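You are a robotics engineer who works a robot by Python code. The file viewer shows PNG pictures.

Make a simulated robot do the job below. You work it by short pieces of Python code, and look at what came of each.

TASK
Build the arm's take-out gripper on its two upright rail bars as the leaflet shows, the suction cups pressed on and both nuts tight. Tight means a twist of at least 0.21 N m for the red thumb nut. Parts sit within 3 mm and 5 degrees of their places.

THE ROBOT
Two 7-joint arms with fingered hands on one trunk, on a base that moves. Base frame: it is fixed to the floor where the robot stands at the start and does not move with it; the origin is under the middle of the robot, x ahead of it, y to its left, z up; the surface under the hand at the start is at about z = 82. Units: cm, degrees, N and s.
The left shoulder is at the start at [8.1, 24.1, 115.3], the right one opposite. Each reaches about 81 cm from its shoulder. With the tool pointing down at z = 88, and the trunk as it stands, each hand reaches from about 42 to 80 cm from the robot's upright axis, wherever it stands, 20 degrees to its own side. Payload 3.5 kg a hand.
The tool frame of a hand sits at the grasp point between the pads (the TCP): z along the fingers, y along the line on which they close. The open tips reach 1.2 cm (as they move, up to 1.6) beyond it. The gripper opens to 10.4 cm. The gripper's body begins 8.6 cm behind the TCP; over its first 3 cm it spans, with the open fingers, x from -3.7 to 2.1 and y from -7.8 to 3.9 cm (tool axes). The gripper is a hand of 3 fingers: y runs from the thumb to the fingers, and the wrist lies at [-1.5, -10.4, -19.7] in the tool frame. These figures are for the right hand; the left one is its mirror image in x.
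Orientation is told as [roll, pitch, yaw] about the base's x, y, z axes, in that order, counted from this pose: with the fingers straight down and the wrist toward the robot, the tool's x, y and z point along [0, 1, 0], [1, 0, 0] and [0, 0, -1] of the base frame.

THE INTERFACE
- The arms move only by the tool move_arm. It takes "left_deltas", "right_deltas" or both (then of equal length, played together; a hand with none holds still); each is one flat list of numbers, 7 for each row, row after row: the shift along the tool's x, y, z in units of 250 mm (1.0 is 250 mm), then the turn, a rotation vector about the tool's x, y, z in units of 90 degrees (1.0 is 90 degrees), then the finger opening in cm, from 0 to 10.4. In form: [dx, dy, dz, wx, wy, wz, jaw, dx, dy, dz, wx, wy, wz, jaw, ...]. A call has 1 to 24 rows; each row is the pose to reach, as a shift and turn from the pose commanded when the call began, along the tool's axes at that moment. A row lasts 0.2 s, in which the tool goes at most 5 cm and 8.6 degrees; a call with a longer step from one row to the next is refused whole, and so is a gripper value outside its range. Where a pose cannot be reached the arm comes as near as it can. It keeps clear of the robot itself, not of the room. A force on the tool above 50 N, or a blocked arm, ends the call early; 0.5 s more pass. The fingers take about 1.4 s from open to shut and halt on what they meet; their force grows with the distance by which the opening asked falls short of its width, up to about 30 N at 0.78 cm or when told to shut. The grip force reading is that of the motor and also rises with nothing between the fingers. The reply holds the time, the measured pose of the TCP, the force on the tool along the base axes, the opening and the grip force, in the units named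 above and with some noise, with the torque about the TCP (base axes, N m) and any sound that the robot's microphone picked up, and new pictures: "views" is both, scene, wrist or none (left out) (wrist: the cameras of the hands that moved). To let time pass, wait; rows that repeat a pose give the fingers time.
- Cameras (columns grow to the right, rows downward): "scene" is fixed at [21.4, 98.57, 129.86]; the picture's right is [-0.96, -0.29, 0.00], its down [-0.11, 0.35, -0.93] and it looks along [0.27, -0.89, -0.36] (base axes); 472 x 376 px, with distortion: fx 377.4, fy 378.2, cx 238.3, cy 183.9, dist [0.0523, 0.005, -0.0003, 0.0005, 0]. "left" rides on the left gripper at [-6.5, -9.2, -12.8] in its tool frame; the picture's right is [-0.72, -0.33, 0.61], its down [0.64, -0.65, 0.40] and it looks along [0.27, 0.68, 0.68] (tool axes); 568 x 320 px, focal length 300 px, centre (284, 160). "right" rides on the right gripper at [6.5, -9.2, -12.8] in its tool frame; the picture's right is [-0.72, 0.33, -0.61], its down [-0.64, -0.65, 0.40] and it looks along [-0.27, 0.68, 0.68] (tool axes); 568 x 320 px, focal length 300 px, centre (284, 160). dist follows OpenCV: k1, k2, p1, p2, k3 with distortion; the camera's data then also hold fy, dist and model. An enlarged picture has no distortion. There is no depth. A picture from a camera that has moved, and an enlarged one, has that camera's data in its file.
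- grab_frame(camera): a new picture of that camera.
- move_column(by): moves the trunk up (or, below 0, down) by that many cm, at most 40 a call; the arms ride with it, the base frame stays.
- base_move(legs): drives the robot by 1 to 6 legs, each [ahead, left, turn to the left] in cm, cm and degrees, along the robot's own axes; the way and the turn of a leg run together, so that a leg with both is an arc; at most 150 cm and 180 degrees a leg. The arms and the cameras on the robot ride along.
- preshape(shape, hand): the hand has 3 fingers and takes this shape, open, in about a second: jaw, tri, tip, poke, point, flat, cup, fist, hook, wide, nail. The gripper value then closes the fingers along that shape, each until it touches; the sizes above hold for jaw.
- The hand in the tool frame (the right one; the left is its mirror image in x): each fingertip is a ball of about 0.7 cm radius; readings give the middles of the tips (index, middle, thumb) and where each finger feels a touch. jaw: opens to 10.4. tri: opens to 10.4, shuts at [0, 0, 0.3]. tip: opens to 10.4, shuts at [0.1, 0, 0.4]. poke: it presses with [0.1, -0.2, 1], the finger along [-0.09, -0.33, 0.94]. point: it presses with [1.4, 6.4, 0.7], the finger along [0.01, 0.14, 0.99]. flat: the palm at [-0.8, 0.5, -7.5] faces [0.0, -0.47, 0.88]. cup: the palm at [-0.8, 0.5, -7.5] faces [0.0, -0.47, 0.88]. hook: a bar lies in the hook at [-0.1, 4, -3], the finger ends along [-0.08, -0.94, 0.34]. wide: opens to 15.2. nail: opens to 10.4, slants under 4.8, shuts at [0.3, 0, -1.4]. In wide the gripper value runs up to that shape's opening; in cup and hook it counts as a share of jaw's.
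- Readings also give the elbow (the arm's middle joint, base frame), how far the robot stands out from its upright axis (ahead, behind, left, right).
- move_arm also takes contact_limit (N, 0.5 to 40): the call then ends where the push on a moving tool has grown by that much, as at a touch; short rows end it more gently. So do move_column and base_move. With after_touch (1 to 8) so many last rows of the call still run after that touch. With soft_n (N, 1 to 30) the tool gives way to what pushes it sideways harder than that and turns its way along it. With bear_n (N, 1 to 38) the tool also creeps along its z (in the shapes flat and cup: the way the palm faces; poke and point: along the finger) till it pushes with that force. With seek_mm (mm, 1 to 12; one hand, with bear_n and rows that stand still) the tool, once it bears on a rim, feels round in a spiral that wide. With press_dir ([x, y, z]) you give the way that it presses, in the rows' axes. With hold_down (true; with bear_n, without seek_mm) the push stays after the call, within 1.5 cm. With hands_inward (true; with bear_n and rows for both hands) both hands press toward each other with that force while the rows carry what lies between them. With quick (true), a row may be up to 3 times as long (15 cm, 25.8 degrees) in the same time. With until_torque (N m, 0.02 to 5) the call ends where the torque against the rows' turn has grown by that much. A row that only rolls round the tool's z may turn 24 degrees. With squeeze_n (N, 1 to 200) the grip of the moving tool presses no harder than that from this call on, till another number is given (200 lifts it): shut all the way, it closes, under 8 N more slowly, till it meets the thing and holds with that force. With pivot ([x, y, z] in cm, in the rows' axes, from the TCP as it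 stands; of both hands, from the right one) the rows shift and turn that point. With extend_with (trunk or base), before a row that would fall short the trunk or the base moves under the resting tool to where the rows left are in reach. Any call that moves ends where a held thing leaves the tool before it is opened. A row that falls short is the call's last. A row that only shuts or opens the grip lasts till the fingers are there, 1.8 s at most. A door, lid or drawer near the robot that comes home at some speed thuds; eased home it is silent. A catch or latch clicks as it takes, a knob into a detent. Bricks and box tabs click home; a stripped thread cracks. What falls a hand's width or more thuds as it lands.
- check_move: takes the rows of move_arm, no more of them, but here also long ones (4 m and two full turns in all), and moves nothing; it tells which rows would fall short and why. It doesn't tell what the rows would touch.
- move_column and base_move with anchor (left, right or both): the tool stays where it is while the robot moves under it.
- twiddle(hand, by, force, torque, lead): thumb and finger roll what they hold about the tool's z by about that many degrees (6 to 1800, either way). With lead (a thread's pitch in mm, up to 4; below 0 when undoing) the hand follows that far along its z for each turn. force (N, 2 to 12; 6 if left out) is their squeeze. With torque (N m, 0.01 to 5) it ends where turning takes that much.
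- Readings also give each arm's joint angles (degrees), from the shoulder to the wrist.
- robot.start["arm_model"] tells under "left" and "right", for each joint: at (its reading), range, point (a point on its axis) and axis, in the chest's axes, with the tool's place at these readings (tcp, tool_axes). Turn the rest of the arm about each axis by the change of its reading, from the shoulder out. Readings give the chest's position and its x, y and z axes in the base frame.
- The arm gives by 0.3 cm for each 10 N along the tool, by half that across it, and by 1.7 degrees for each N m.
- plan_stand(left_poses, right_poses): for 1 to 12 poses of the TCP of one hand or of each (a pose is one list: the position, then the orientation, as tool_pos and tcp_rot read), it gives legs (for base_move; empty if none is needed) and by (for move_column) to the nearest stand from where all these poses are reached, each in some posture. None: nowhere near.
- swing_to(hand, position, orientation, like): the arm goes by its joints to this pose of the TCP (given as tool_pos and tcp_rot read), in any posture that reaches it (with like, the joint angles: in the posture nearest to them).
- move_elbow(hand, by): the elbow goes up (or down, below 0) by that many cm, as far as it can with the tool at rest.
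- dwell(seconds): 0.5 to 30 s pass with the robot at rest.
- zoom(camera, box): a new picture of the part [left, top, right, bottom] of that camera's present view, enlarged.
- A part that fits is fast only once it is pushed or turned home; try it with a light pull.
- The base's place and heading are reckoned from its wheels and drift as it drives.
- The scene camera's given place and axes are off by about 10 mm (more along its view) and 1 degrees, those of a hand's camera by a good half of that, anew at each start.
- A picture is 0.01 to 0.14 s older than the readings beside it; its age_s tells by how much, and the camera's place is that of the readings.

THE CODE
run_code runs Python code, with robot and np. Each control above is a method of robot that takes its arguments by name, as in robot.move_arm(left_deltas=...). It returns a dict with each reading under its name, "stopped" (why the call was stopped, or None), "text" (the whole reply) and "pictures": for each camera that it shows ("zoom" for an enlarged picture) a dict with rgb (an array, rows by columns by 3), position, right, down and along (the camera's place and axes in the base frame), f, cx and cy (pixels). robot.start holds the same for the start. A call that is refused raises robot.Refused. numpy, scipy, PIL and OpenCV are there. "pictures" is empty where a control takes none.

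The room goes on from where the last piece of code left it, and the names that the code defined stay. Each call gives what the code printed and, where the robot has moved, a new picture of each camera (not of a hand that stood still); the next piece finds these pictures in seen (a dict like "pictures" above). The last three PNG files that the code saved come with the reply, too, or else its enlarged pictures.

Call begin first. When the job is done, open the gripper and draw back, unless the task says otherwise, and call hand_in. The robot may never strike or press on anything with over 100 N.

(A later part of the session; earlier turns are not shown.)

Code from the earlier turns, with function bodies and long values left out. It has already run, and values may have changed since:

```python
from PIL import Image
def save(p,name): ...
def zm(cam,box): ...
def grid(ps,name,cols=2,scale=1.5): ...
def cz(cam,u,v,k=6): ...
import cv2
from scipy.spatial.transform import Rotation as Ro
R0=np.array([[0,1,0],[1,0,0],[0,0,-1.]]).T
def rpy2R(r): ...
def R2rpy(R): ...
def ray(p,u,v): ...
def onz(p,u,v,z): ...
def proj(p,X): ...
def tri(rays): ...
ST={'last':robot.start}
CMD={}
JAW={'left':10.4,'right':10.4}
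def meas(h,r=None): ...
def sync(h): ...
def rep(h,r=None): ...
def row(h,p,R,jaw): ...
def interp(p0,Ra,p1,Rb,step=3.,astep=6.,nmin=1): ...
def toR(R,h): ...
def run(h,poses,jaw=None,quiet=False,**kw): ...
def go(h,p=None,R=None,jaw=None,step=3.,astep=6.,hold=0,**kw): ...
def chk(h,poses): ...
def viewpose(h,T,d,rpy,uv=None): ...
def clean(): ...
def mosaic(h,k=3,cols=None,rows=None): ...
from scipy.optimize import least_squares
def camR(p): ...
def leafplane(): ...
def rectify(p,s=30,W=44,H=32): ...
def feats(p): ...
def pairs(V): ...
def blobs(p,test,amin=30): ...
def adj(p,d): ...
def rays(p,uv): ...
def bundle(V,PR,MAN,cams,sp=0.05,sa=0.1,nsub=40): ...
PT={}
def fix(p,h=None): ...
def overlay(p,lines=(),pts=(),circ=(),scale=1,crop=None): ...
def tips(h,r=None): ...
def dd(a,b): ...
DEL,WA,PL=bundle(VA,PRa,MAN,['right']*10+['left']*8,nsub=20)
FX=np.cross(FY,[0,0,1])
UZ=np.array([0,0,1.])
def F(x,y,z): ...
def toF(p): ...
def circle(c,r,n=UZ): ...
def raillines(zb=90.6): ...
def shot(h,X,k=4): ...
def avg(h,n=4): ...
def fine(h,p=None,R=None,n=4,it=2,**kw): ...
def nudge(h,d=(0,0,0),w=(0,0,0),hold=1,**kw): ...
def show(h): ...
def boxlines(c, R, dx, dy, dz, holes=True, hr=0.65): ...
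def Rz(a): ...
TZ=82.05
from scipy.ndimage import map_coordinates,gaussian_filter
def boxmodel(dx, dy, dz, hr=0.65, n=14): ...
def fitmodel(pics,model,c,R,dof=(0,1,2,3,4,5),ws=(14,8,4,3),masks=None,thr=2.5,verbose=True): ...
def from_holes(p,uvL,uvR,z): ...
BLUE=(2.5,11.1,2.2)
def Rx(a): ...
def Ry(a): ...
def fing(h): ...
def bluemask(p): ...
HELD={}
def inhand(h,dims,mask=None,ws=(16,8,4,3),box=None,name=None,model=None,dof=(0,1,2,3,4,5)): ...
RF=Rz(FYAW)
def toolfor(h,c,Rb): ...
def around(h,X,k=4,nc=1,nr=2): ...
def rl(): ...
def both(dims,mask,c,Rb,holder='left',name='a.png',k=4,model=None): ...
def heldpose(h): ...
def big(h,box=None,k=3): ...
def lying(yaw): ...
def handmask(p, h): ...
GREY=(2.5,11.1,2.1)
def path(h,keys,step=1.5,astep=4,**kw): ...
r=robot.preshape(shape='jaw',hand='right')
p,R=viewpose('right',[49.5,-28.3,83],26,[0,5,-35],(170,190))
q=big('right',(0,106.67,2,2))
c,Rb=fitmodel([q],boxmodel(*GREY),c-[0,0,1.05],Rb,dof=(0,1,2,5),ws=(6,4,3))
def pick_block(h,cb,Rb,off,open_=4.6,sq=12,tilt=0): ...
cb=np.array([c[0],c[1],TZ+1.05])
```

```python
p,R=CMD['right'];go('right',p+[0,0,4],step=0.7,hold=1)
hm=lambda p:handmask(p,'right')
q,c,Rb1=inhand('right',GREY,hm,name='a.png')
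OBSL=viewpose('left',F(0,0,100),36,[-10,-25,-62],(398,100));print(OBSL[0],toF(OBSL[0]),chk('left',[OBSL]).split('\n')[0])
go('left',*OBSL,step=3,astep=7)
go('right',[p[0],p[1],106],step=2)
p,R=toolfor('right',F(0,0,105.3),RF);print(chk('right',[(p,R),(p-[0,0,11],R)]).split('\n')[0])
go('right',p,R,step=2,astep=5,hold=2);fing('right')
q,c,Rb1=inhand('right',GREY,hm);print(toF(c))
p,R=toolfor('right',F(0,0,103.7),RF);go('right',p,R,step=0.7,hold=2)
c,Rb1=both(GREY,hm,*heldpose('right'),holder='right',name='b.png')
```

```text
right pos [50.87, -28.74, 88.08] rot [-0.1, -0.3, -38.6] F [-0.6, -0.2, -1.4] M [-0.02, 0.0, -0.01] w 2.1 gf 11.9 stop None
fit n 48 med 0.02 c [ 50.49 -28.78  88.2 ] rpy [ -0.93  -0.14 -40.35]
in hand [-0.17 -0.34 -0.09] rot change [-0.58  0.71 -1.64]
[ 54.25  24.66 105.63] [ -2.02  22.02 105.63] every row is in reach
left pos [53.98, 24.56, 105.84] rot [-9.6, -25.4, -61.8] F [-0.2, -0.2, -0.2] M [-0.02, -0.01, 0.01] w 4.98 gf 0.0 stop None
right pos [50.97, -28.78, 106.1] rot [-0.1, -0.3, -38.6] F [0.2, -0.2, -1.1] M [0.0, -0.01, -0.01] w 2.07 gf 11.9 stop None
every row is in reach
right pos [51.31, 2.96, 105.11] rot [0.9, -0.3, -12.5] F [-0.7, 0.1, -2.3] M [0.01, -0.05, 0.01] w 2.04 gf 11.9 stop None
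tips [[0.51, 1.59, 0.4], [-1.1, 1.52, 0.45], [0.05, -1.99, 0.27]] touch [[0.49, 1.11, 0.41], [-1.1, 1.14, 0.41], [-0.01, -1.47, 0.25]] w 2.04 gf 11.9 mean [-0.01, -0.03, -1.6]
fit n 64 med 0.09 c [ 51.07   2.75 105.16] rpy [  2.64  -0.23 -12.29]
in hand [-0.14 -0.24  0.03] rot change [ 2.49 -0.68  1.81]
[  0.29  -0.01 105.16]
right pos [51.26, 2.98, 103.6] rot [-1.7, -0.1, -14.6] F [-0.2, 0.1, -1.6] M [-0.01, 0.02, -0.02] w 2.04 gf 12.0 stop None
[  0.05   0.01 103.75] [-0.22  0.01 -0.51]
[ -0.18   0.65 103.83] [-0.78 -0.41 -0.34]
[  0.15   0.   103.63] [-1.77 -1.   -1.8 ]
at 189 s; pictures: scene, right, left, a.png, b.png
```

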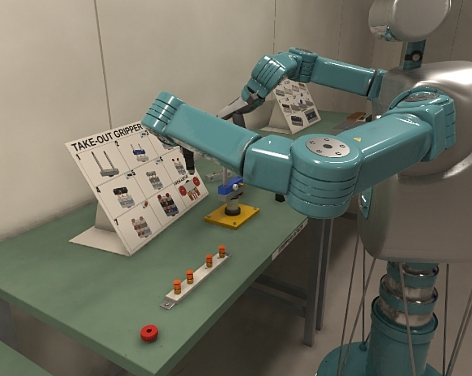

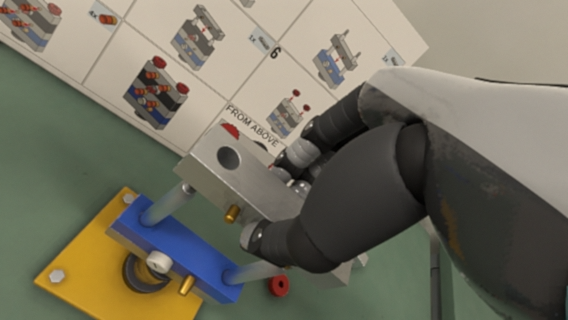

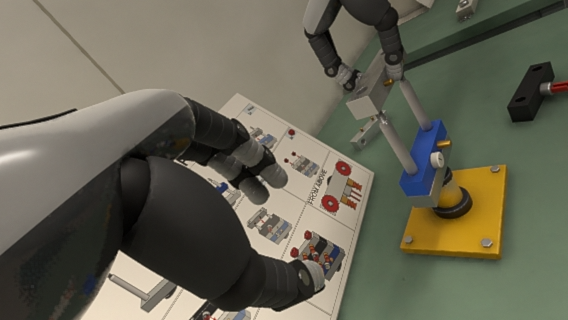

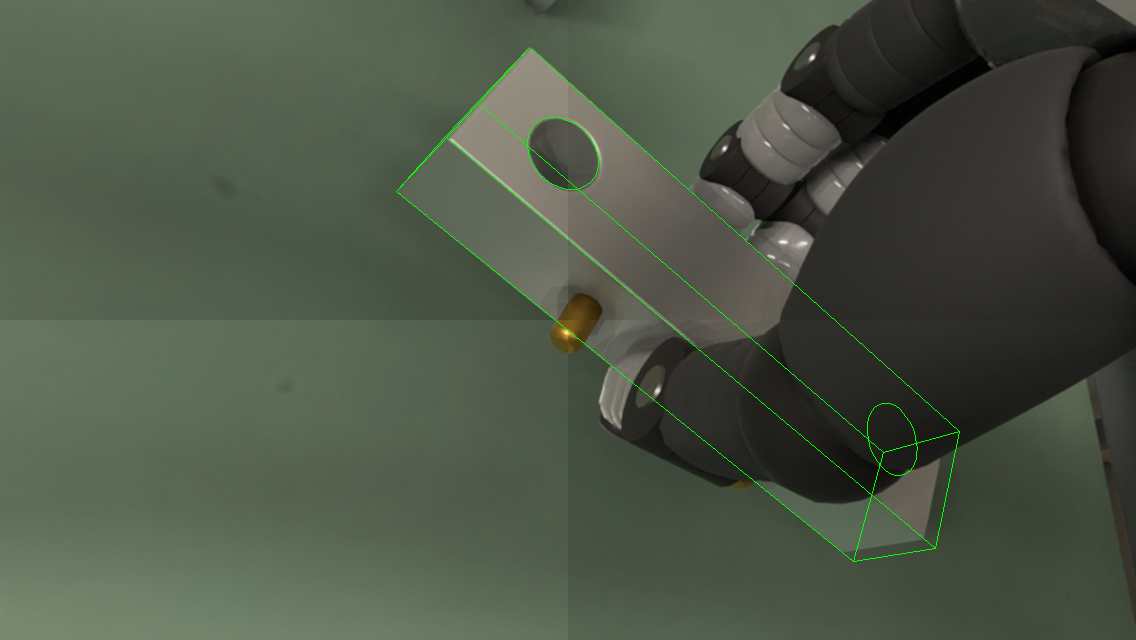

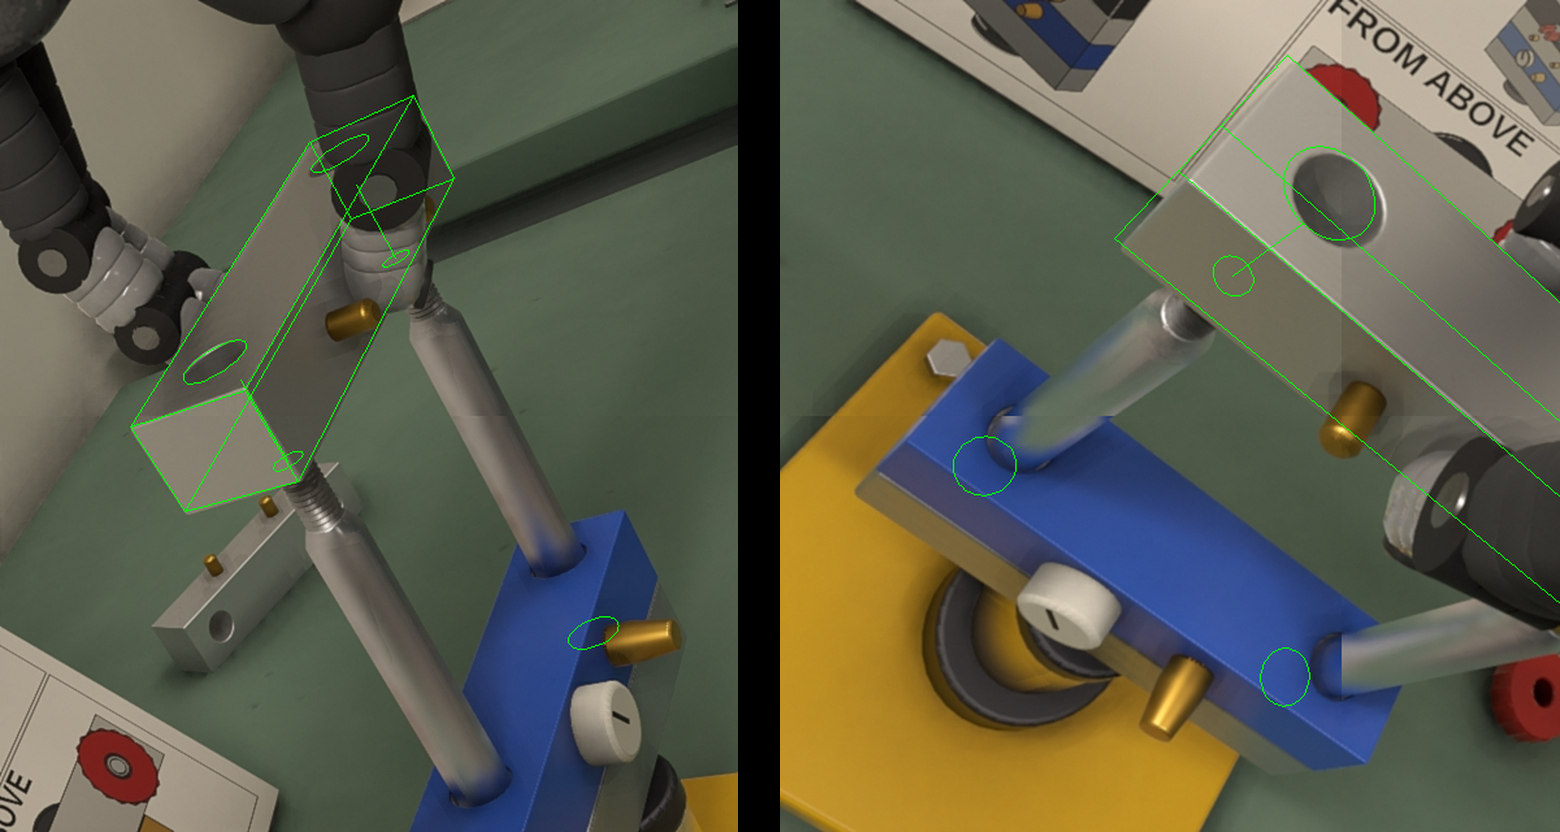

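```python
def edgesearch(p,im,X,T,w,mask=None,thr=2.5):
    u=proj(p,X);t=proj(p,X+0.05*T)-u;t/=np.linalg.norm(t,axis=1)[:,None]+1e-9;nn=np.c_[-t[:,1],t[:,0]]
    H,W=im.shape[:2];vis=(u[:,0]>w+2)&(u[:,0]<W-w-2)&(u[:,1]>w+2)&(u[:,1]<H-w-2)
    if mask is not None:
        ui=np.clip(u.astype(int),0,[W-1,H-1]);vis&=mask[ui[:,1],ui[:,0]]
    idx=np.where(vis)[0];s=np.arange(-w-1,w+1.01,0.5);pr=0
    for tt in(-2,0,2):
        q=u[idx,None,:]+s[None,:,None]*nn[idx,None,:]+tt*t[idx,None,:]-0.5
        pr=pr+np.stack([map_coordinates(im[...,ch],[q[...,1],q[...,0]],order=1) for ch in range(3)],-1)/3
    gr=np.linalg.norm(pr[:,2:]-pr[:,:-2],axis=2);sm=s[1:-1]
    j=np.argmax(gr*np.exp(-0.5*(sm/(0.9*w))**2),1);ok=(gr[np.arange(len(j)),j]>thr)&(j>0)&(j<len(sm)-1)
    return idx[ok],u[idx[ok]]+sm[j[ok],None]*nn[idx[ok]],nn[idx[ok]]
def cylsil(p,a,b,r,n=20):
    ax=(b-a)/np.linalg.norm(b-a);X=[];T=[]
    for t in np.linspace(0,1,n):
        c=a+(b-a)*t;v=p['position']-c;v-=ax*(v@ax);d=np.linalg.norm(v);v/=d;s=np.cross(ax,v)
        for sg in(1,-1): X.append(c+r*(r/d*v+sg*np.sqrt(1-(r/d)**2)*s));T.append(ax)
    return np.array(X),np.array(T)
def boxvis(p,dims,c,R,sel=None):
    Pm,Tm,N1,N2=boxmodel(*dims,hr=0);X=c+Pm@R.T;v=p['position']-X;v/=np.linalg.norm(v,axis=1)[:,None]
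    vis=(np.sum(N1@R.T*v,1)>0.08)|(np.sum(N2@R.T*v,1)>0.08)
    if sel is not None: vis&=sel(Pm,Tm)
    return X[vis],(Tm@R.T)[vis]
STACK={'top':93.15,'boxes':[(BLUE,F(0,0,92.05))]}
def fixsamples(p):
    o=[]
    if STACK['top']<99:
        for y in(4,-4): o.append(cylsil(p,F(0,y,STACK['top']+0.5),F(0,y,99.5),0.6,int(4*(99.5-STACK['top']))))
    for d,c in STACK['boxes']: o.append(boxvis(p,d,c,RF))
    return np.concatenate([a for a,b in o]),np.concatenate([b for a,b in o])
def regcam(p,samples=None,ws=(10,6,4,3),mask=None,verbose=True,sp=0.15,sa=0.2):
    im=gaussian_filter(np.asarray(p['rgb']).astype(float),(1,1,0));x=np.zeros(6)
    for w in ws:
        pp=adj(p,x);X,T=(samples or fixsamples)(pp)
        i,m,nn=edgesearch(pp,im,X,T,w,mask);fs=max(0.8,w/5)
        def f(x):
            e=np.sum((proj(adj(p,x),X[i])-m)*nn,1)/fs
            return np.r_[np.sign(e)*np.sqrt(np.log1p(e*e))*0.5,x/np.array([sp]*3+[sa]*3)]
        x=least_squares(f,x).x
    e=np.sum((proj(adj(p,x),X[i])-m)*nn,1)
    if verbose: print('reg',x,'n',len(i),'med',np.median(np.abs(e)).round(2))
    return adj(p,x)
def stacklines():
    L=[]
    for d,c in STACK['boxes']: L+=boxlines(c,RF,*d,holes=False)
    for y in(4,-4): L+=[circle(F(0,y,STACK['top']),0.6),circle(F(0,y,102.07),0.3),[F(0,y,102.07),F(0,y,104)]]
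    return L
def both(dims,mask,c,Rb,holder='left',name='a.png',k=4,model=None):
    other='right' if holder=='left' else 'left'
    q=regcam(big(holder));q2=regcam(around(other,np.r_[c[:2],97.5],k,1,2) if k==3 else around(other,np.r_[c[:2],97.5],k,2,3))
    m=model or boxmodel(*dims)
    out=[]
    for ps in([q],[q2],[q,q2]):
        c1,R1=fitmodel(ps,m,c,Rb,masks=[mask(p) for p in ps] if mask else None,verbose=False);out.append((c1,R1))
        print(toF(c1),Ro.from_matrix(RF.T@R1).as_rotvec(degrees=True))
    grid([overlay(q2,boxlines(c1,R1,*dims)+stacklines()),overlay(q,boxlines(c1,R1,*dims)+stacklines())],name,2,0.85)
    return out[-1]
hm2=lambda p:cv2.dilate(cv2.morphologyEx((np.asarray(p['rgb']).max(2)<62).astype(np.uint8),cv2.MORPH_OPEN,np.ones((9,9),np.uint8)),np.ones((15,15),np.uint8))==0
c,Rb1=both(GREY,hm2,*heldpose('right'),holder='right',name='b.png')
```

```text
reg [-0.11 -0.01  0.03  0.1   0.11 -0.1 ] n 214 med 0.5
reg [ 0.07  0.02  0.08 -0.17 -0.04 -0.07] n 226 med 0.09
[  0.1   -0.   103.65] [-0.03 -0.01 -0.08]
[ -0.07   0.55 103.67] [-0.82 -0.23 -0.42]
[  0.25  -0.07 103.47] [-1.56 -0.84 -1.3 ]
at 189 s; pictures: b.png
```

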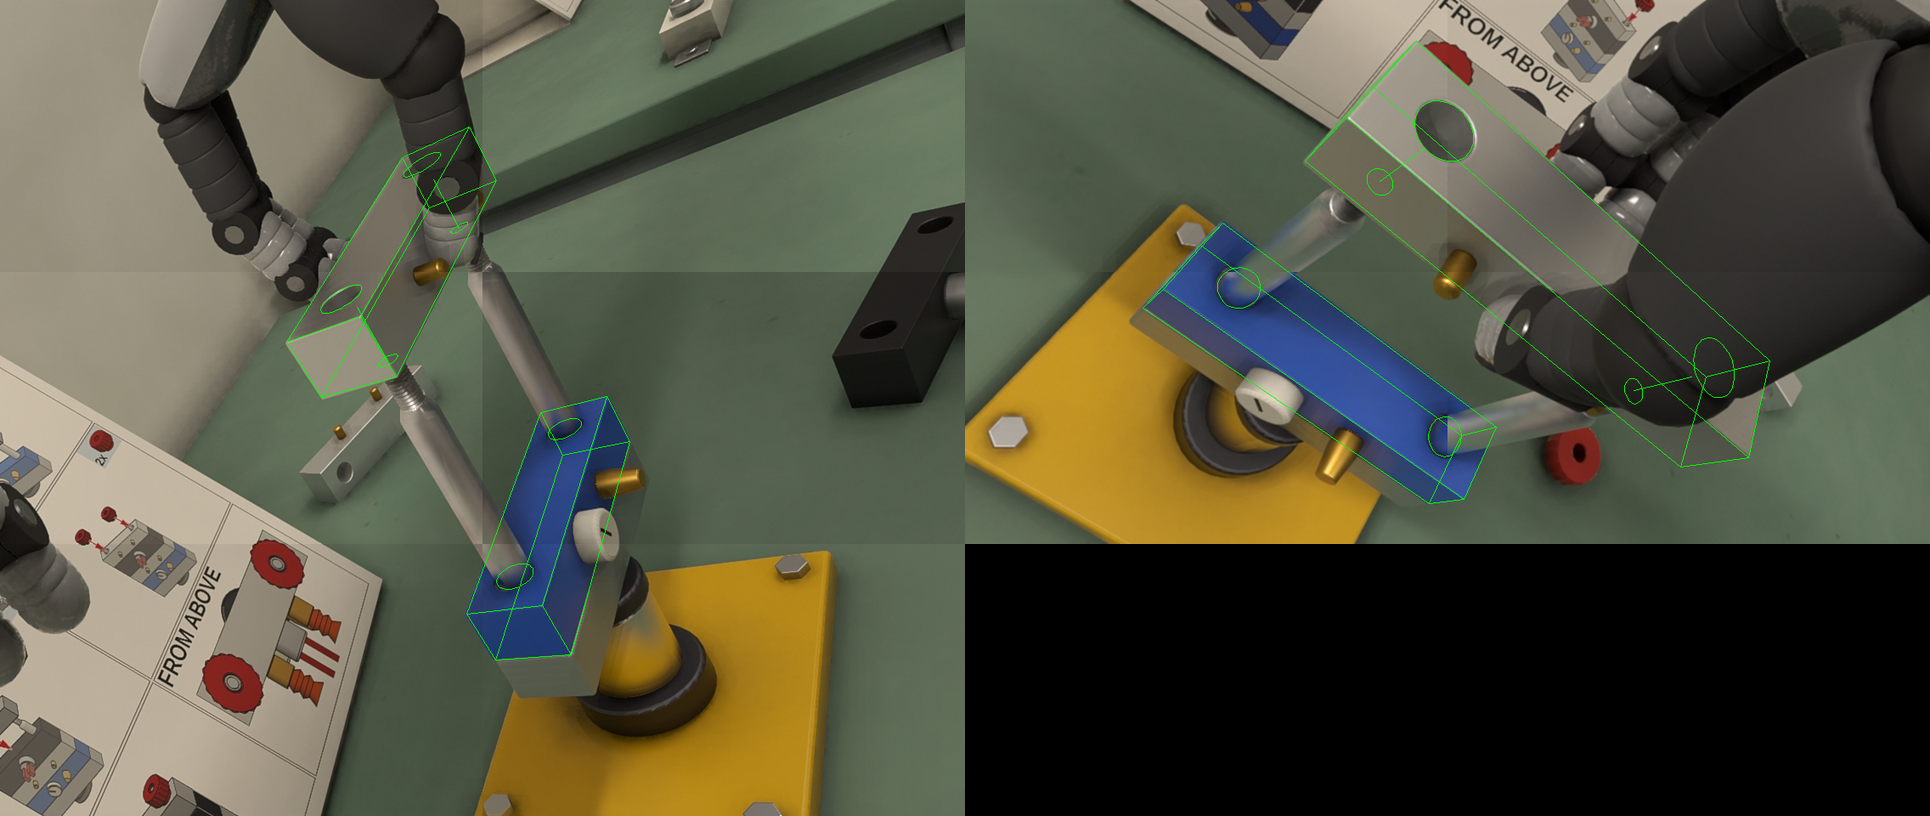

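```python
nudge('right',-0.14*FX,0.5*UZ+0.6*FX)
p,R=CMD['right']
r=go('right',p-[0,0,2.2],step=0.25,contact_limit=3)
if not r['stopped']:
    r=go('right',p-[0,0,5.5],step=0.25,contact_limit=4,hold=2)
fing('right')
grid([around('left',F(0,0,98),4,1,2),big('right',(95,100,1,1),2)],'a.png',2,1.4)
```

```text
right pos [51.06, 2.98, 101.39] rot [-0.9, -0.3, -14.0] F [-0.6, -0.4, -0.9] M [0.03, 0.02, -0.05] w 2.04 gf 11.9 stop None
right pos [50.94, 2.9, 98.22] rot [-0.9, -0.3, -14.0] F [-0.6, 1.6, -0.9] M [0.02, 0.04, -0.02] w 2.08 gf 12.4 stop None
tips [[0.51, 1.59, 0.4], [-1.1, 1.52, 0.45], [0.05, -1.99, 0.27]] touch [[0.43, 1.06, 0.41], [-1.06, 1.18, 0.44], [0.03, -1.48, 0.36]] w 2.08 gf 12.4 mean [-0.73, 1.34, -1.53]
at 195 s; pictures: scene, right, a.png
```

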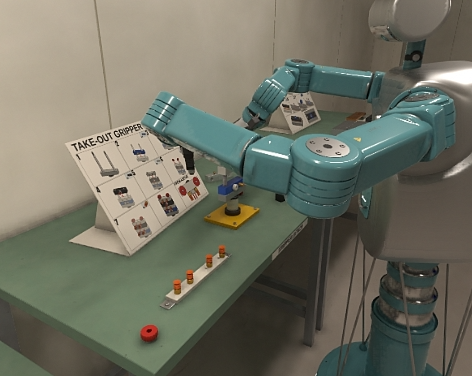

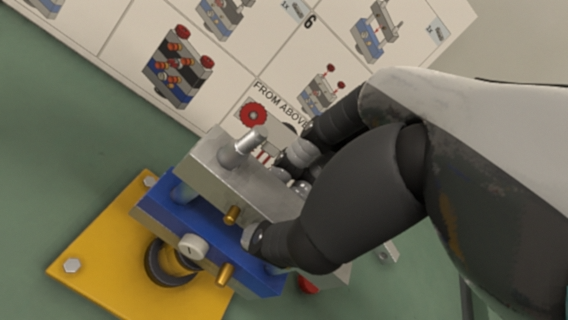

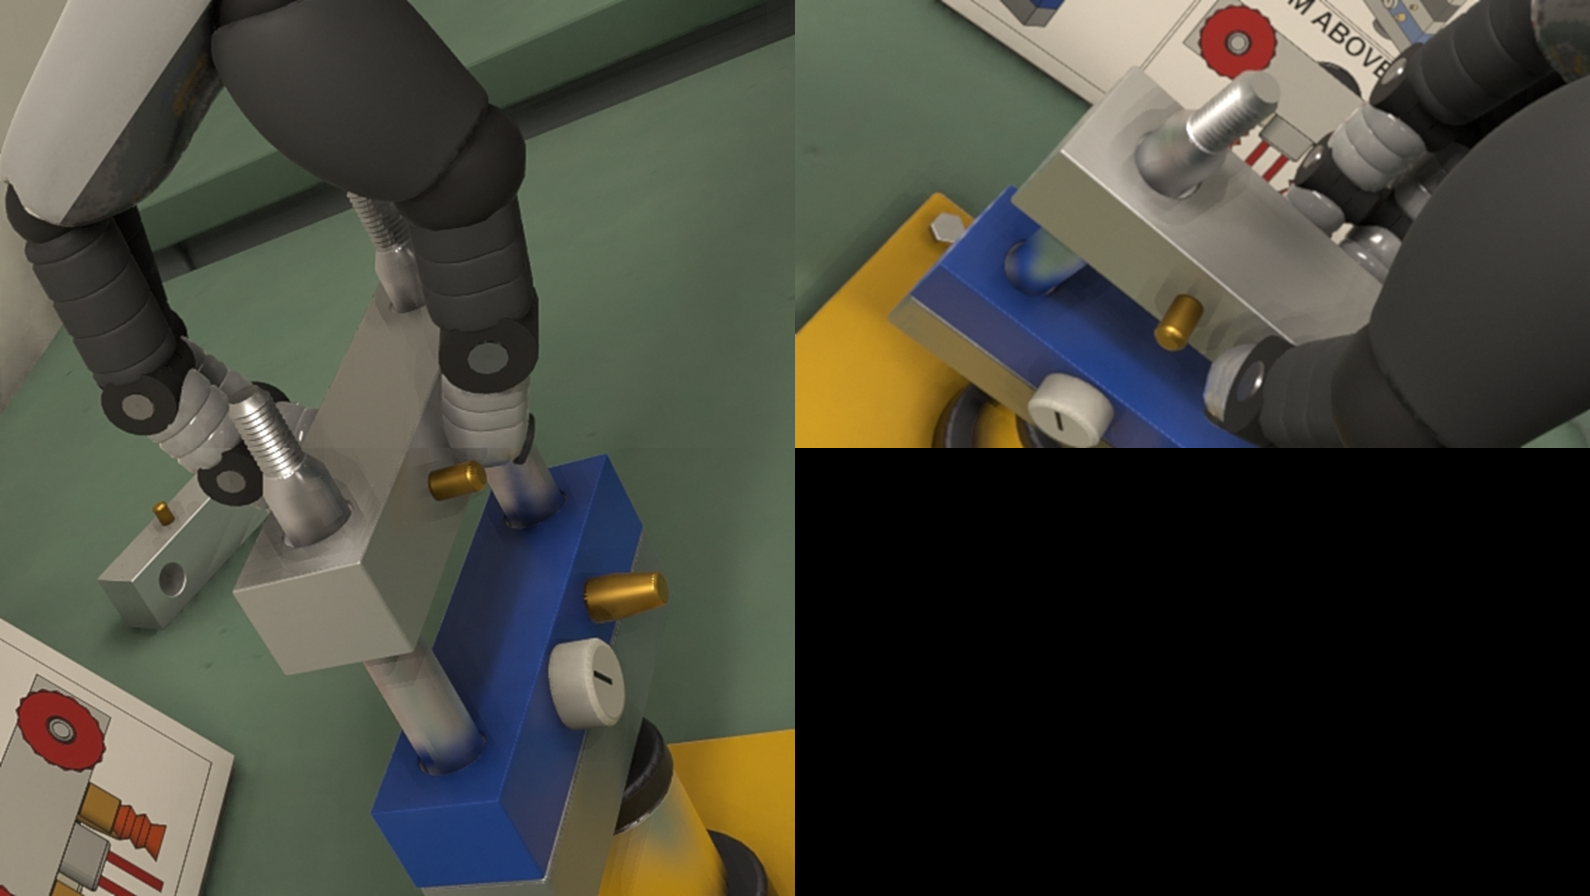

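```python
nudge('right',(-0.03,0.05,0))
p,R=CMD['right']
r=go('right',[p[0],p[1],95.1],step=0.3,contact_limit=4)
if not r['stopped']:
    r=go('right',[p[0],p[1],93.8],step=0.12,contact_limit=3)
avg('right',1);fing('right')
a=[around('left',F(0,0,96),4,1,2)]
if meas('right')[0][2]<94.7:
    go('right',jaw=4.6,hold=3)
    p,R=CMD['right'];r=go('right',[p[0],p[1],106.5],step=0.6,contact_limit=5)
    a+=[around('left',F(0,0,96),4,1,2)]
grid(a,'a.png',2,1.4)
```

```text
right pos [50.98, 2.98, 95.07] rot [-0.9, -0.3, -14.0] F [-0.5, 0.0, -1.3] M [0.01, 0.03, 0.01] w 2.17 gf 11.9 stop None
right pos [51.0, 3.07, 94.45] rot [-0.9, -0.3, -14.0] F [-0.2, 0.1, 0.8] M [0.01, 0.01, 0.02] w 2.19 gf 12.0 stop stopped in row 8 (right hand): the force on the tool changed by as much as was asked; the commanded pose now lies on the row's line, as far along as the tool got
tips [[0.51, 1.59, 0.4], [-1.1, 1.52, 0.45], [-0.05, -2.03, 0.19]] touch [[0.52, 1.12, 0.4], [-1.14, 1.04, 0.45], [0.01, -1.49, 0.29]] w 2.19 gf 11.7 mean [0.35, -0.15, 0.28]
right pos [51.01, 3.07, 94.44] rot [-0.9, -0.3, -14.0] F [-0.2, -0.3, 0.1] M [-0.03, 0.06, 0.01] w 4.37 gf 0.1 stop None
right pos [51.07, 3.06, 106.52] rot [-0.9, -0.3, -14.0] F [0.1, -0.6, -0.4] M [0.04, 0.04, -0.03] w 4.41 gf 0.0 stop None
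at 209 s; pictures: scene, right, a.png
```

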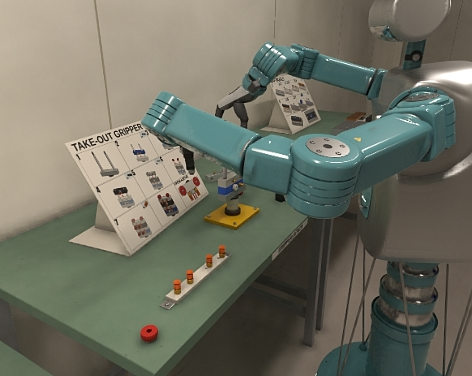

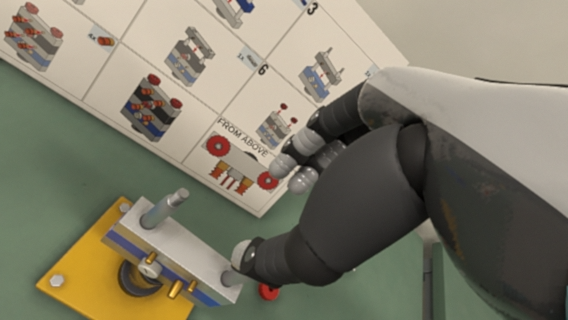

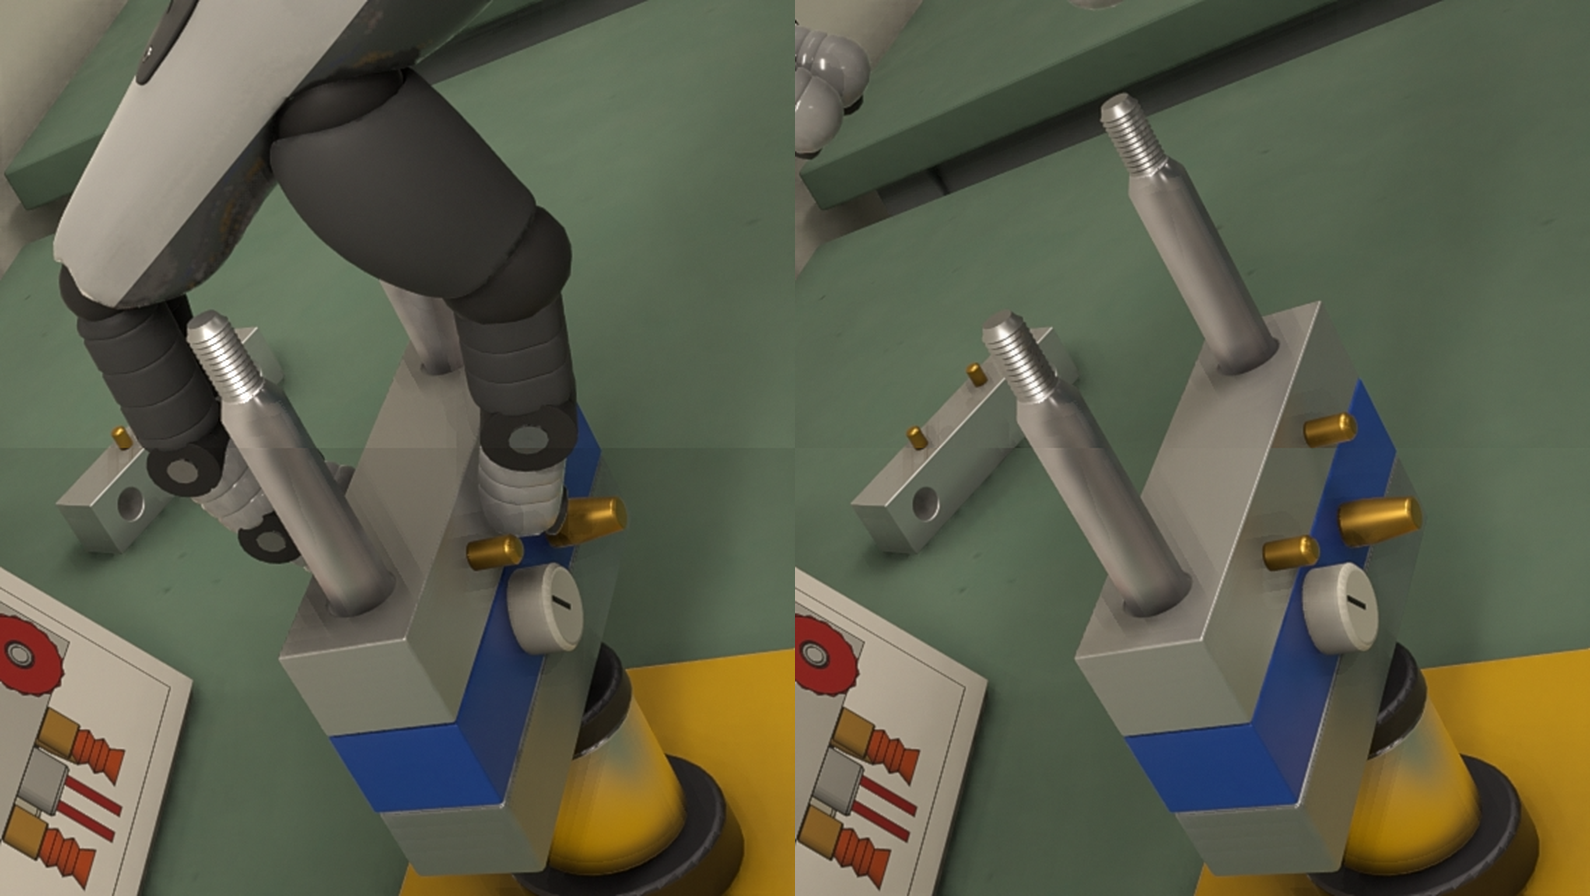

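```python
STACK['top']=95.25;STACK['boxes'].append((GREY,F(0,0,94.2)))
KC=(PT['kh1']+PT['kh2'])/2;ky=PT['kh1']-PT['kh2'];ky[2]=0;ky/=np.linalg.norm(ky);KY=np.degrees(np.arctan2(-ky[0],ky[1]));print(KC,KY)
g=KC+1.85*ky
for pit in(0,10,20):
    print(pit,chk('right',[([g[0],g[1],106],[0,pit,KY]),([g[0],g[1],95],[0,pit,KY]),([g[0],g[1],83.6],[0,pit,KY])]).split('\n')[0])
p,R=viewpose('right',[KC[0],KC[1],83.5],28,[0,15,-25],(170,190));print(p,chk('right',[(p,R)]).split('\n')[0])
```

```text
[ 37.31 -17.12  85.06] -28.424178123290194
0 every row is in reach
10 every row is in reach
20 every row is in reach
[ 34.82 -21.43  96.06] right hand would fall short: row 1 (row 1: joint 4 at its end (1 is at the shoulder); short by 1.9 cm and 1.0 degrees; the last pose is in reach with the trunk moved by 5.0 cm; with extend_with the robot looks for a place from which the rows are in reach)
at 209 s; pictures: scene
```

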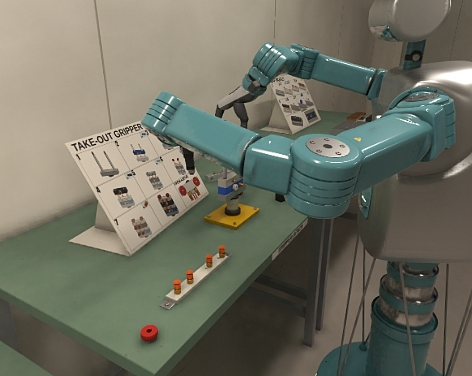

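```python
go('right',[g[0]+2,g[1]-2,106.5],[0,5,KY],jaw=5.2,step=3)
go('right',[g[0],g[1]-2,93],[0,5,KY],step=2,hold=1)
print(ST['last']['right_joint angles'],ST['last']['right_elbow'])
q=big('right',(0,106.67,2,2))
BLACK=(2.5,11.1,2.9)
c,Rb=fitmodel([q,WA[6],WA[8]],boxmodel(*BLACK),KC-[0,0,1.45],Rz(KY),dof=(0,1,2,5),ws=(8,4,3))
Image.fromarray(overlay(q,boxlines(c,Rb,*BLACK))).save('a.png')
```

```text
right pos [40.21, -17.35, 106.55] rot [-0.2, 5.2, -28.0] F [0.4, 0.1, 0.3] M [0.0, 0.0, 0.0] w 5.07 gf 0.0 stop None
right pos [38.18, -17.47, 93.05] rot [-0.4, 5.3, -28.6] F [0.7, 1.2, 0.5] M [-0.01, 0.01, 0.05] w 5.07 gf 0.0 stop None
[111.1, 40.5, -109.7, 142.1, 62.1, -96.5, 130.5] [31.79, -41.72, 120.71]
fit n 475 med 0.9 c [ 37.26 -17.13  83.35] rpy [  0.     0.   -28.51]
at 212 s; pictures: scene, right, a.png
```

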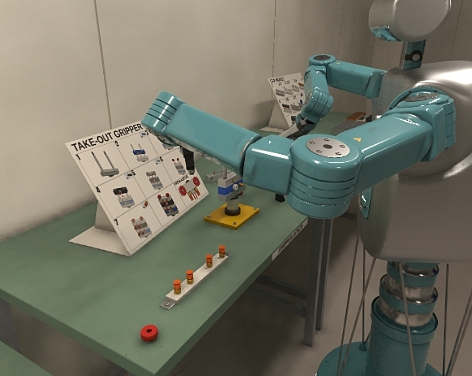

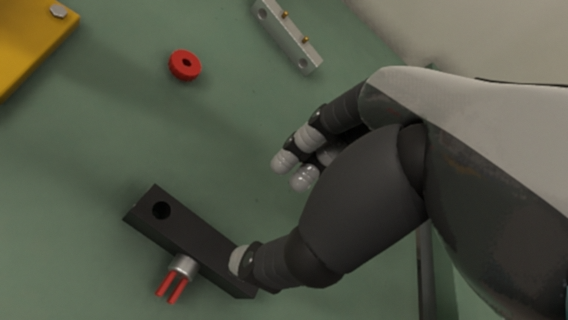

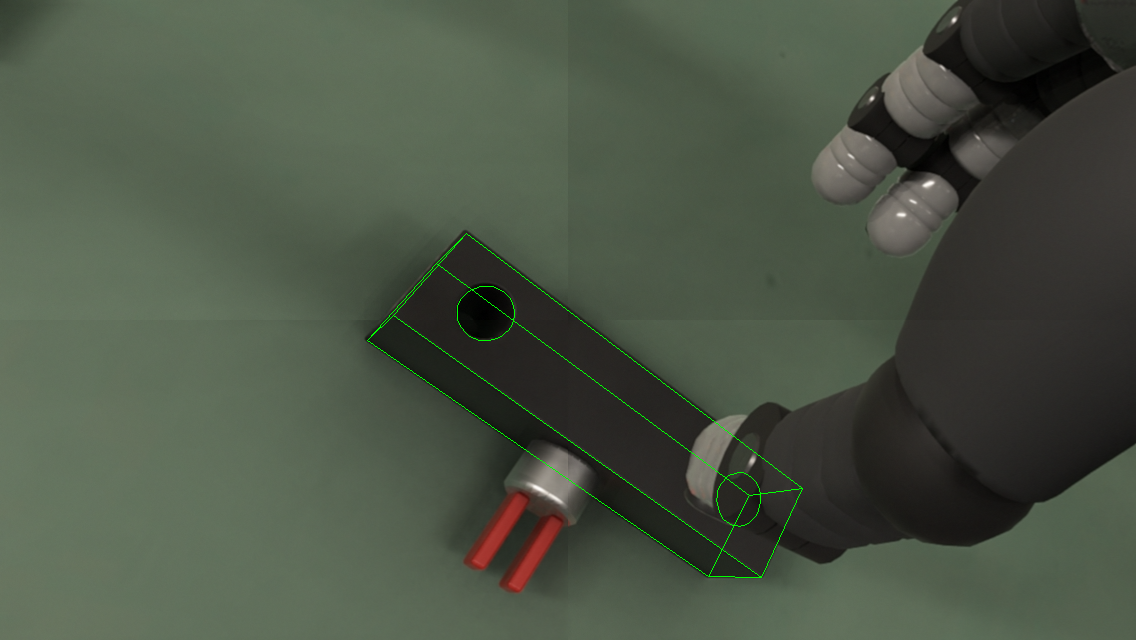

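```python
BLACK=(2.5,11.1,2.8)
cb=np.array([c[0],c[1],TZ+1.4])
ok=pick_block('right',cb,Rb,(0,1.95,0.35),open_=4.8,sq=16)
go('right',CMD['right'][0]+[0,0,1.0],step=0.25,hold=3);fing('right')
q=big('right',(40,106.67,2,2))
t,R=q['tool'];c_,R_=t+R@HELD['right'][0],R@HELD['right'][1]
Image.fromarray(overlay(q,boxlines(c_,R_,*BLACK))).save('a.png')
grid([shot('scene',cb,6)],'b.png',1,1.5)
```

```text
every row is in reach
fine err [ 0.12 -0.03 -0.05] [-0.28 -0.3   0.11] sd [0. 0. 0.] F [-0.4 -0.1  0.5]
right pos [38.25, -15.57, 83.77] rot [-0.3, -0.4, -28.5] F [-0.7, 0.6, 0.1] M [-0.02, -0.03, 0.03] w 4.81 gf 0.0 stop None
right pos [38.2, -15.47, 83.71] rot [-0.3, -0.4, -28.5] F [-0.4, 0.6, -0.8] M [0.0, -0.04, 0.0] w 2.09 gf 16.0 stop None
tips [[0.64, 1.55, 0.42], [-1.05, 1.61, 0.32], [0.01, -2.03, 0.37]] touch [[0.69, 1.11, 0.41], [-1.09, 1.13, 0.27], [0.14, -1.53, 0.22]] w 2.09 gf 16.0 mean [0.11, -0.03, -0.04]
right pos [38.36, -15.52, 84.35] rot [-0.2, -0.4, -28.5] F [0.1, 1.2, -1.7] M [0.02, -0.02, -0.01] w 2.07 gf 16.2 stop None
tips [[0.64, 1.55, 0.42], [-0.99, 1.59, 0.34], [0.01, -2.03, 0.37]] touch [[0.68, 1.12, 0.34], [-1.01, 1.11, 0.33], [0.07, -1.5, 0.32]] w 2.07 gf 16.2 mean [0.05, 0.23, -1.81]
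right pos [38.26, -15.46, 85.53] rot [-0.2, -0.4, -28.5] F [-0.2, -0.7, -2.0] M [-0.01, -0.04, 0.0] w 1.98 gf 16.1 stop None
tips [[0.64, 1.55, 0.42], [-0.99, 1.59, 0.34], [0.06, -2.03, 0.24]] touch [[0.76, 1.07, 0.42], [-0.97, 1.1, 0.42], [0.15, -1.49, 0.33]] w 1.98 gf 16.1 mean [0.11, -0.15, -2.14]
at 222 s; pictures: scene, right, a.png, b.png
```

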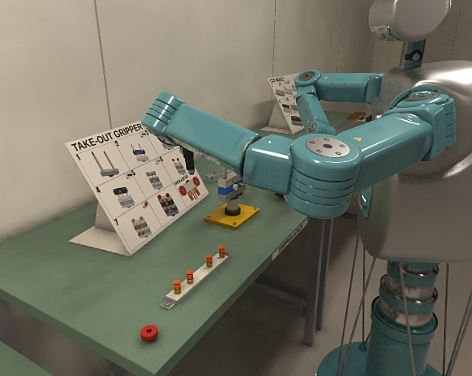

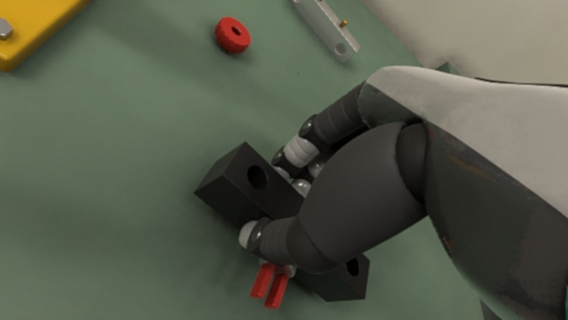

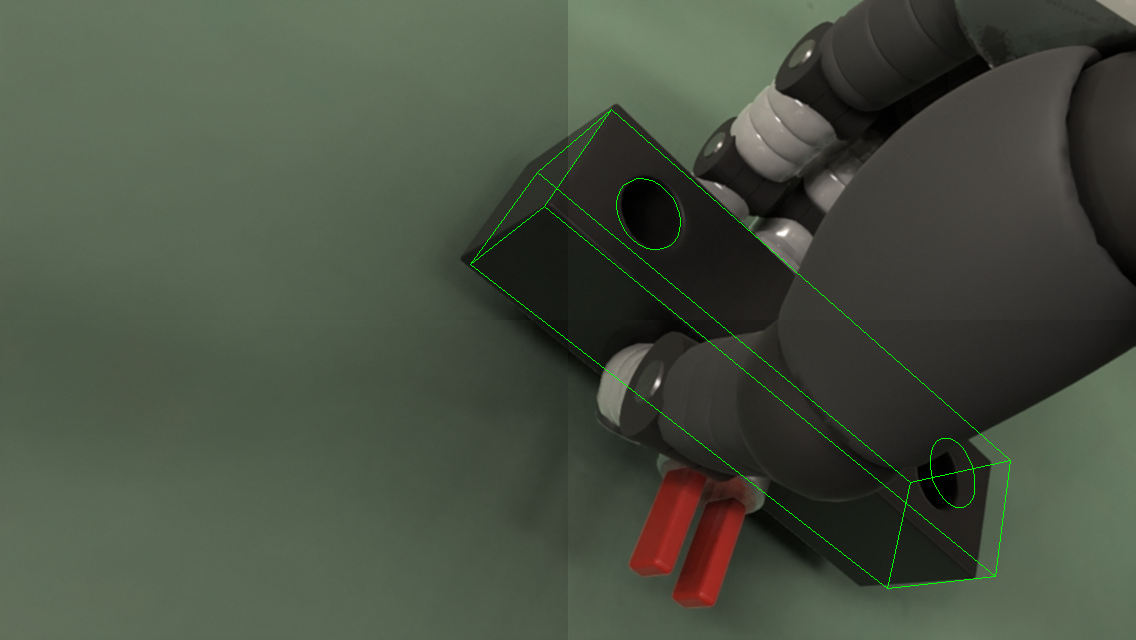

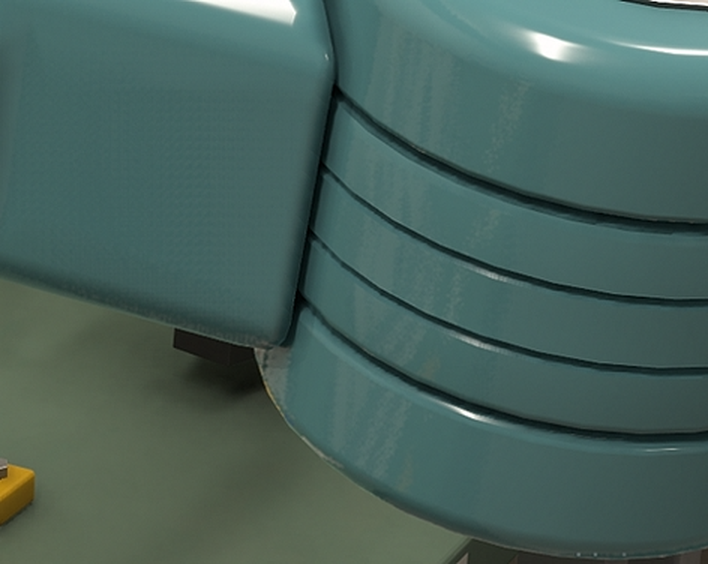

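```python
def pnp(p,pts,c,R):
    Pm=np.array([a for a,b in pts],float);U=np.array([b for a,b in pts],float)
    un=lambda x:(c+x[:3],Ro.from_rotvec(x[3:],degrees=True).as_matrix()@R)
    s=least_squares(lambda x:(proj(p,un(x)[0]+Pm@un(x)[1].T)-U).ravel(),np.zeros(6));print('pnp',s.x,np.abs(s.fun).max());return un(s.x)
hx,hy,hz=1.25,5.55,1.4
c1,R1=pnp(q,[((hx,hy,hz),(617,103)),((-hx,hy,-hz),(460,258)),((hx,hy,-hz),(528,163)),((0,4,hz),(651,213)),((hx,-hy,hz),(991,462)),((hx,-hy,-hz),(976,577)),((-hx,-hy,-hz),(860,585))],c_,R_)
c1,R1=fitmodel([q],boxmodel(*BLACK),c1,R1,ws=(5,3))
HELD['right']=(R.T@(c1-t),R.T@R1);print(HELD['right'])
p,R=CMD['right']
r=path('right',[([p[0]+1,p[1]-1,90],R),([43,-16,100],R),([45,-14,107],R)],step=1.5);fing('right')
if not r['stopped']:
    q,c,Rb1=inhand('right',BLACK,None,ws=(8,4,3))
    p,R=toolfor('right',F(0,0,105.5),RF)
    go('right',p,R,step=1.5,astep=4,hold=2);fing('right')
    q,c,Rb1=inhand('right',BLACK,None,ws=(8,4,3),name='a.png');print(toF(c))
```

```text
pnp [ 0.15 -0.05 -0.43 -4.34  7.2  -9.28] 57.95358812831944
fit n 35 med 0.66 c [ 37.52 -17.4   84.65] rpy [ -7.65   1.2  -37.92]
(array([-1.94,  0.2 ,  0.8 ]), array([[-0.16,  0.98,  0.13],
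       [ 0.99,  0.16,  0.05],
       [ 0.03,  0.13, -0.99]]))
right pos [44.93, -14.07, 107.07] rot [-0.2, -0.4, -28.5] F [-0.4, 0.4, -1.7] M [-0.01, -0.01, 0.0] w 1.98 gf 15.6 stop None
tips [[0.64, 1.55, 0.42], [-0.99, 1.59, 0.34], [0.06, -2.03, 0.24]] touch [[0.67, 1.06, 0.42], [-1.0, 1.08, 0.46], [0.06, -1.49, 0.34]] w 1.98 gf 15.6 mean None
fit n 93 med 0.39 c [ 43.96 -15.33 106.91] rpy [  5.19   1.08 -28.12]
in hand [-1.5  -0.31  0.18] rot change [10.69 -7.05  9.49]
right pos [51.58, 4.22, 105.55] rot [-5.4, -1.7, -14.5] F [-0.4, 0.8, -1.6] M [0.03, 0.0, -0.03] w 1.94 gf 15.8 stop None
tips [[0.46, 1.55, 0.43], [-1.05, 1.62, 0.4], [0.06, -2.03, 0.24]] touch [[0.47, 1.19, 0.36], [-1.0, 1.09, 0.43], [0.16, -1.47, 0.23]] w 1.94 gf 15.8 mean [0.49, 0.09, -2.06]
fit n 48 med 1.13 c [ 50.8    2.67 105.37] rpy [  1.28   2.33 -13.76]
in hand [-1.54 -0.18  0.32] rot change [2.01 2.1  0.49]
[  0.04  -0.15 105.37]
at 229 s; pictures: scene, right, a.png
```

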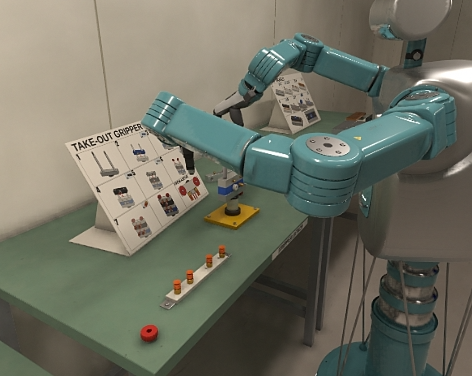

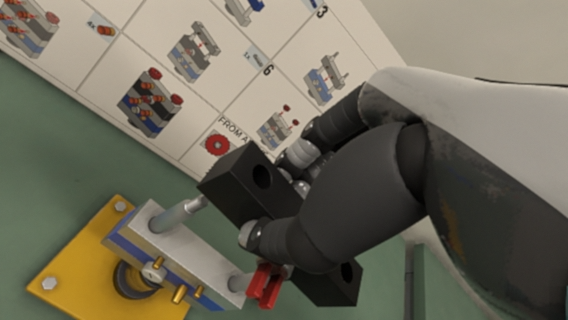

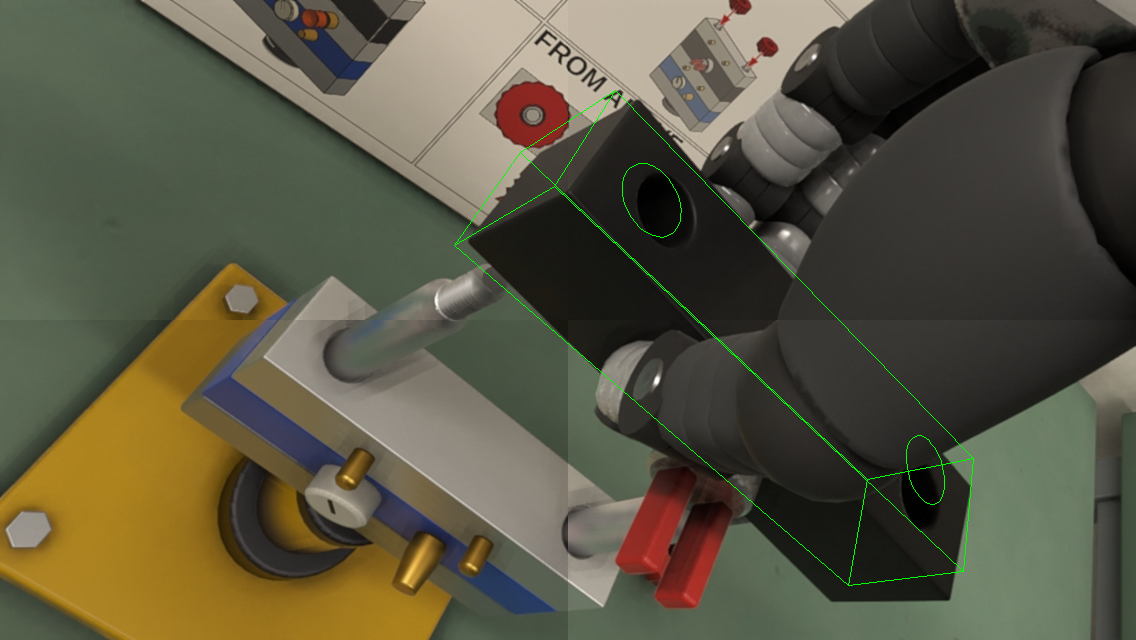

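```python
c1,R1=pnp(q,[((hx,hy,hz),(636,99)),((-hx,hy,hz),(562,188)),((-hx,hy,-hz),(468,241)),((hx,hy,-hz),(533,160)),((0,4,hz),(665,209)),((hx,-hy,hz),(971,485)),((-hx,-hy,hz),(950,599)),((-hx,-hy,-hz),(832,601))],c,Rb1)
c1,R1=fitmodel([q],boxmodel(*BLACK),c1,R1,ws=(4,3));print(toF(c1),Ro.from_matrix(RF.T@R1).as_rotvec(degrees=True))
t,R=q['tool'];HELD['right']=(R.T@(c1-t),R.T@R1);print(HELD['right'])
q,c,Rb1=inhand('right',BLACK,None,ws=(8,4,3),name='a.png');print(toF(c))
fing('right')
```

```text
pnp [-0.1  -0.23 -0.23  0.82 -1.88 -3.14] 5.5003291449691005
fit n 141 med 0.51 c [ 50.59   2.55 105.34] rpy [  3.66  -0.25 -16.16]
[ -0.14  -0.32 105.34] [ 3.65 -0.31 -1.95]
(array([-1.7 , -0.35,  0.36]), array([[-0.03,  0.99, -0.16],
       [ 1.  ,  0.03,  0.02],
       [ 0.03, -0.16, -0.99]]))
fit n 141 med 0.49 c [ 50.58   2.56 105.35] rpy [  3.71  -0.35 -16.13]
in hand [-1.7  -0.36  0.35] rot change [ 0.03 -0.11  0.03]
[ -0.14  -0.31 105.35]
tips [[0.46, 1.55, 0.43], [-1.05, 1.62, 0.4], [0.06, -2.03, 0.24]] touch [[0.47, 1.19, 0.36], [-1.0, 1.09, 0.43], [0.16, -1.47, 0.23]] w 1.94 gf 15.8 mean [0.49, 0.09, -2.06]
at 229 s; pictures: a.png
```

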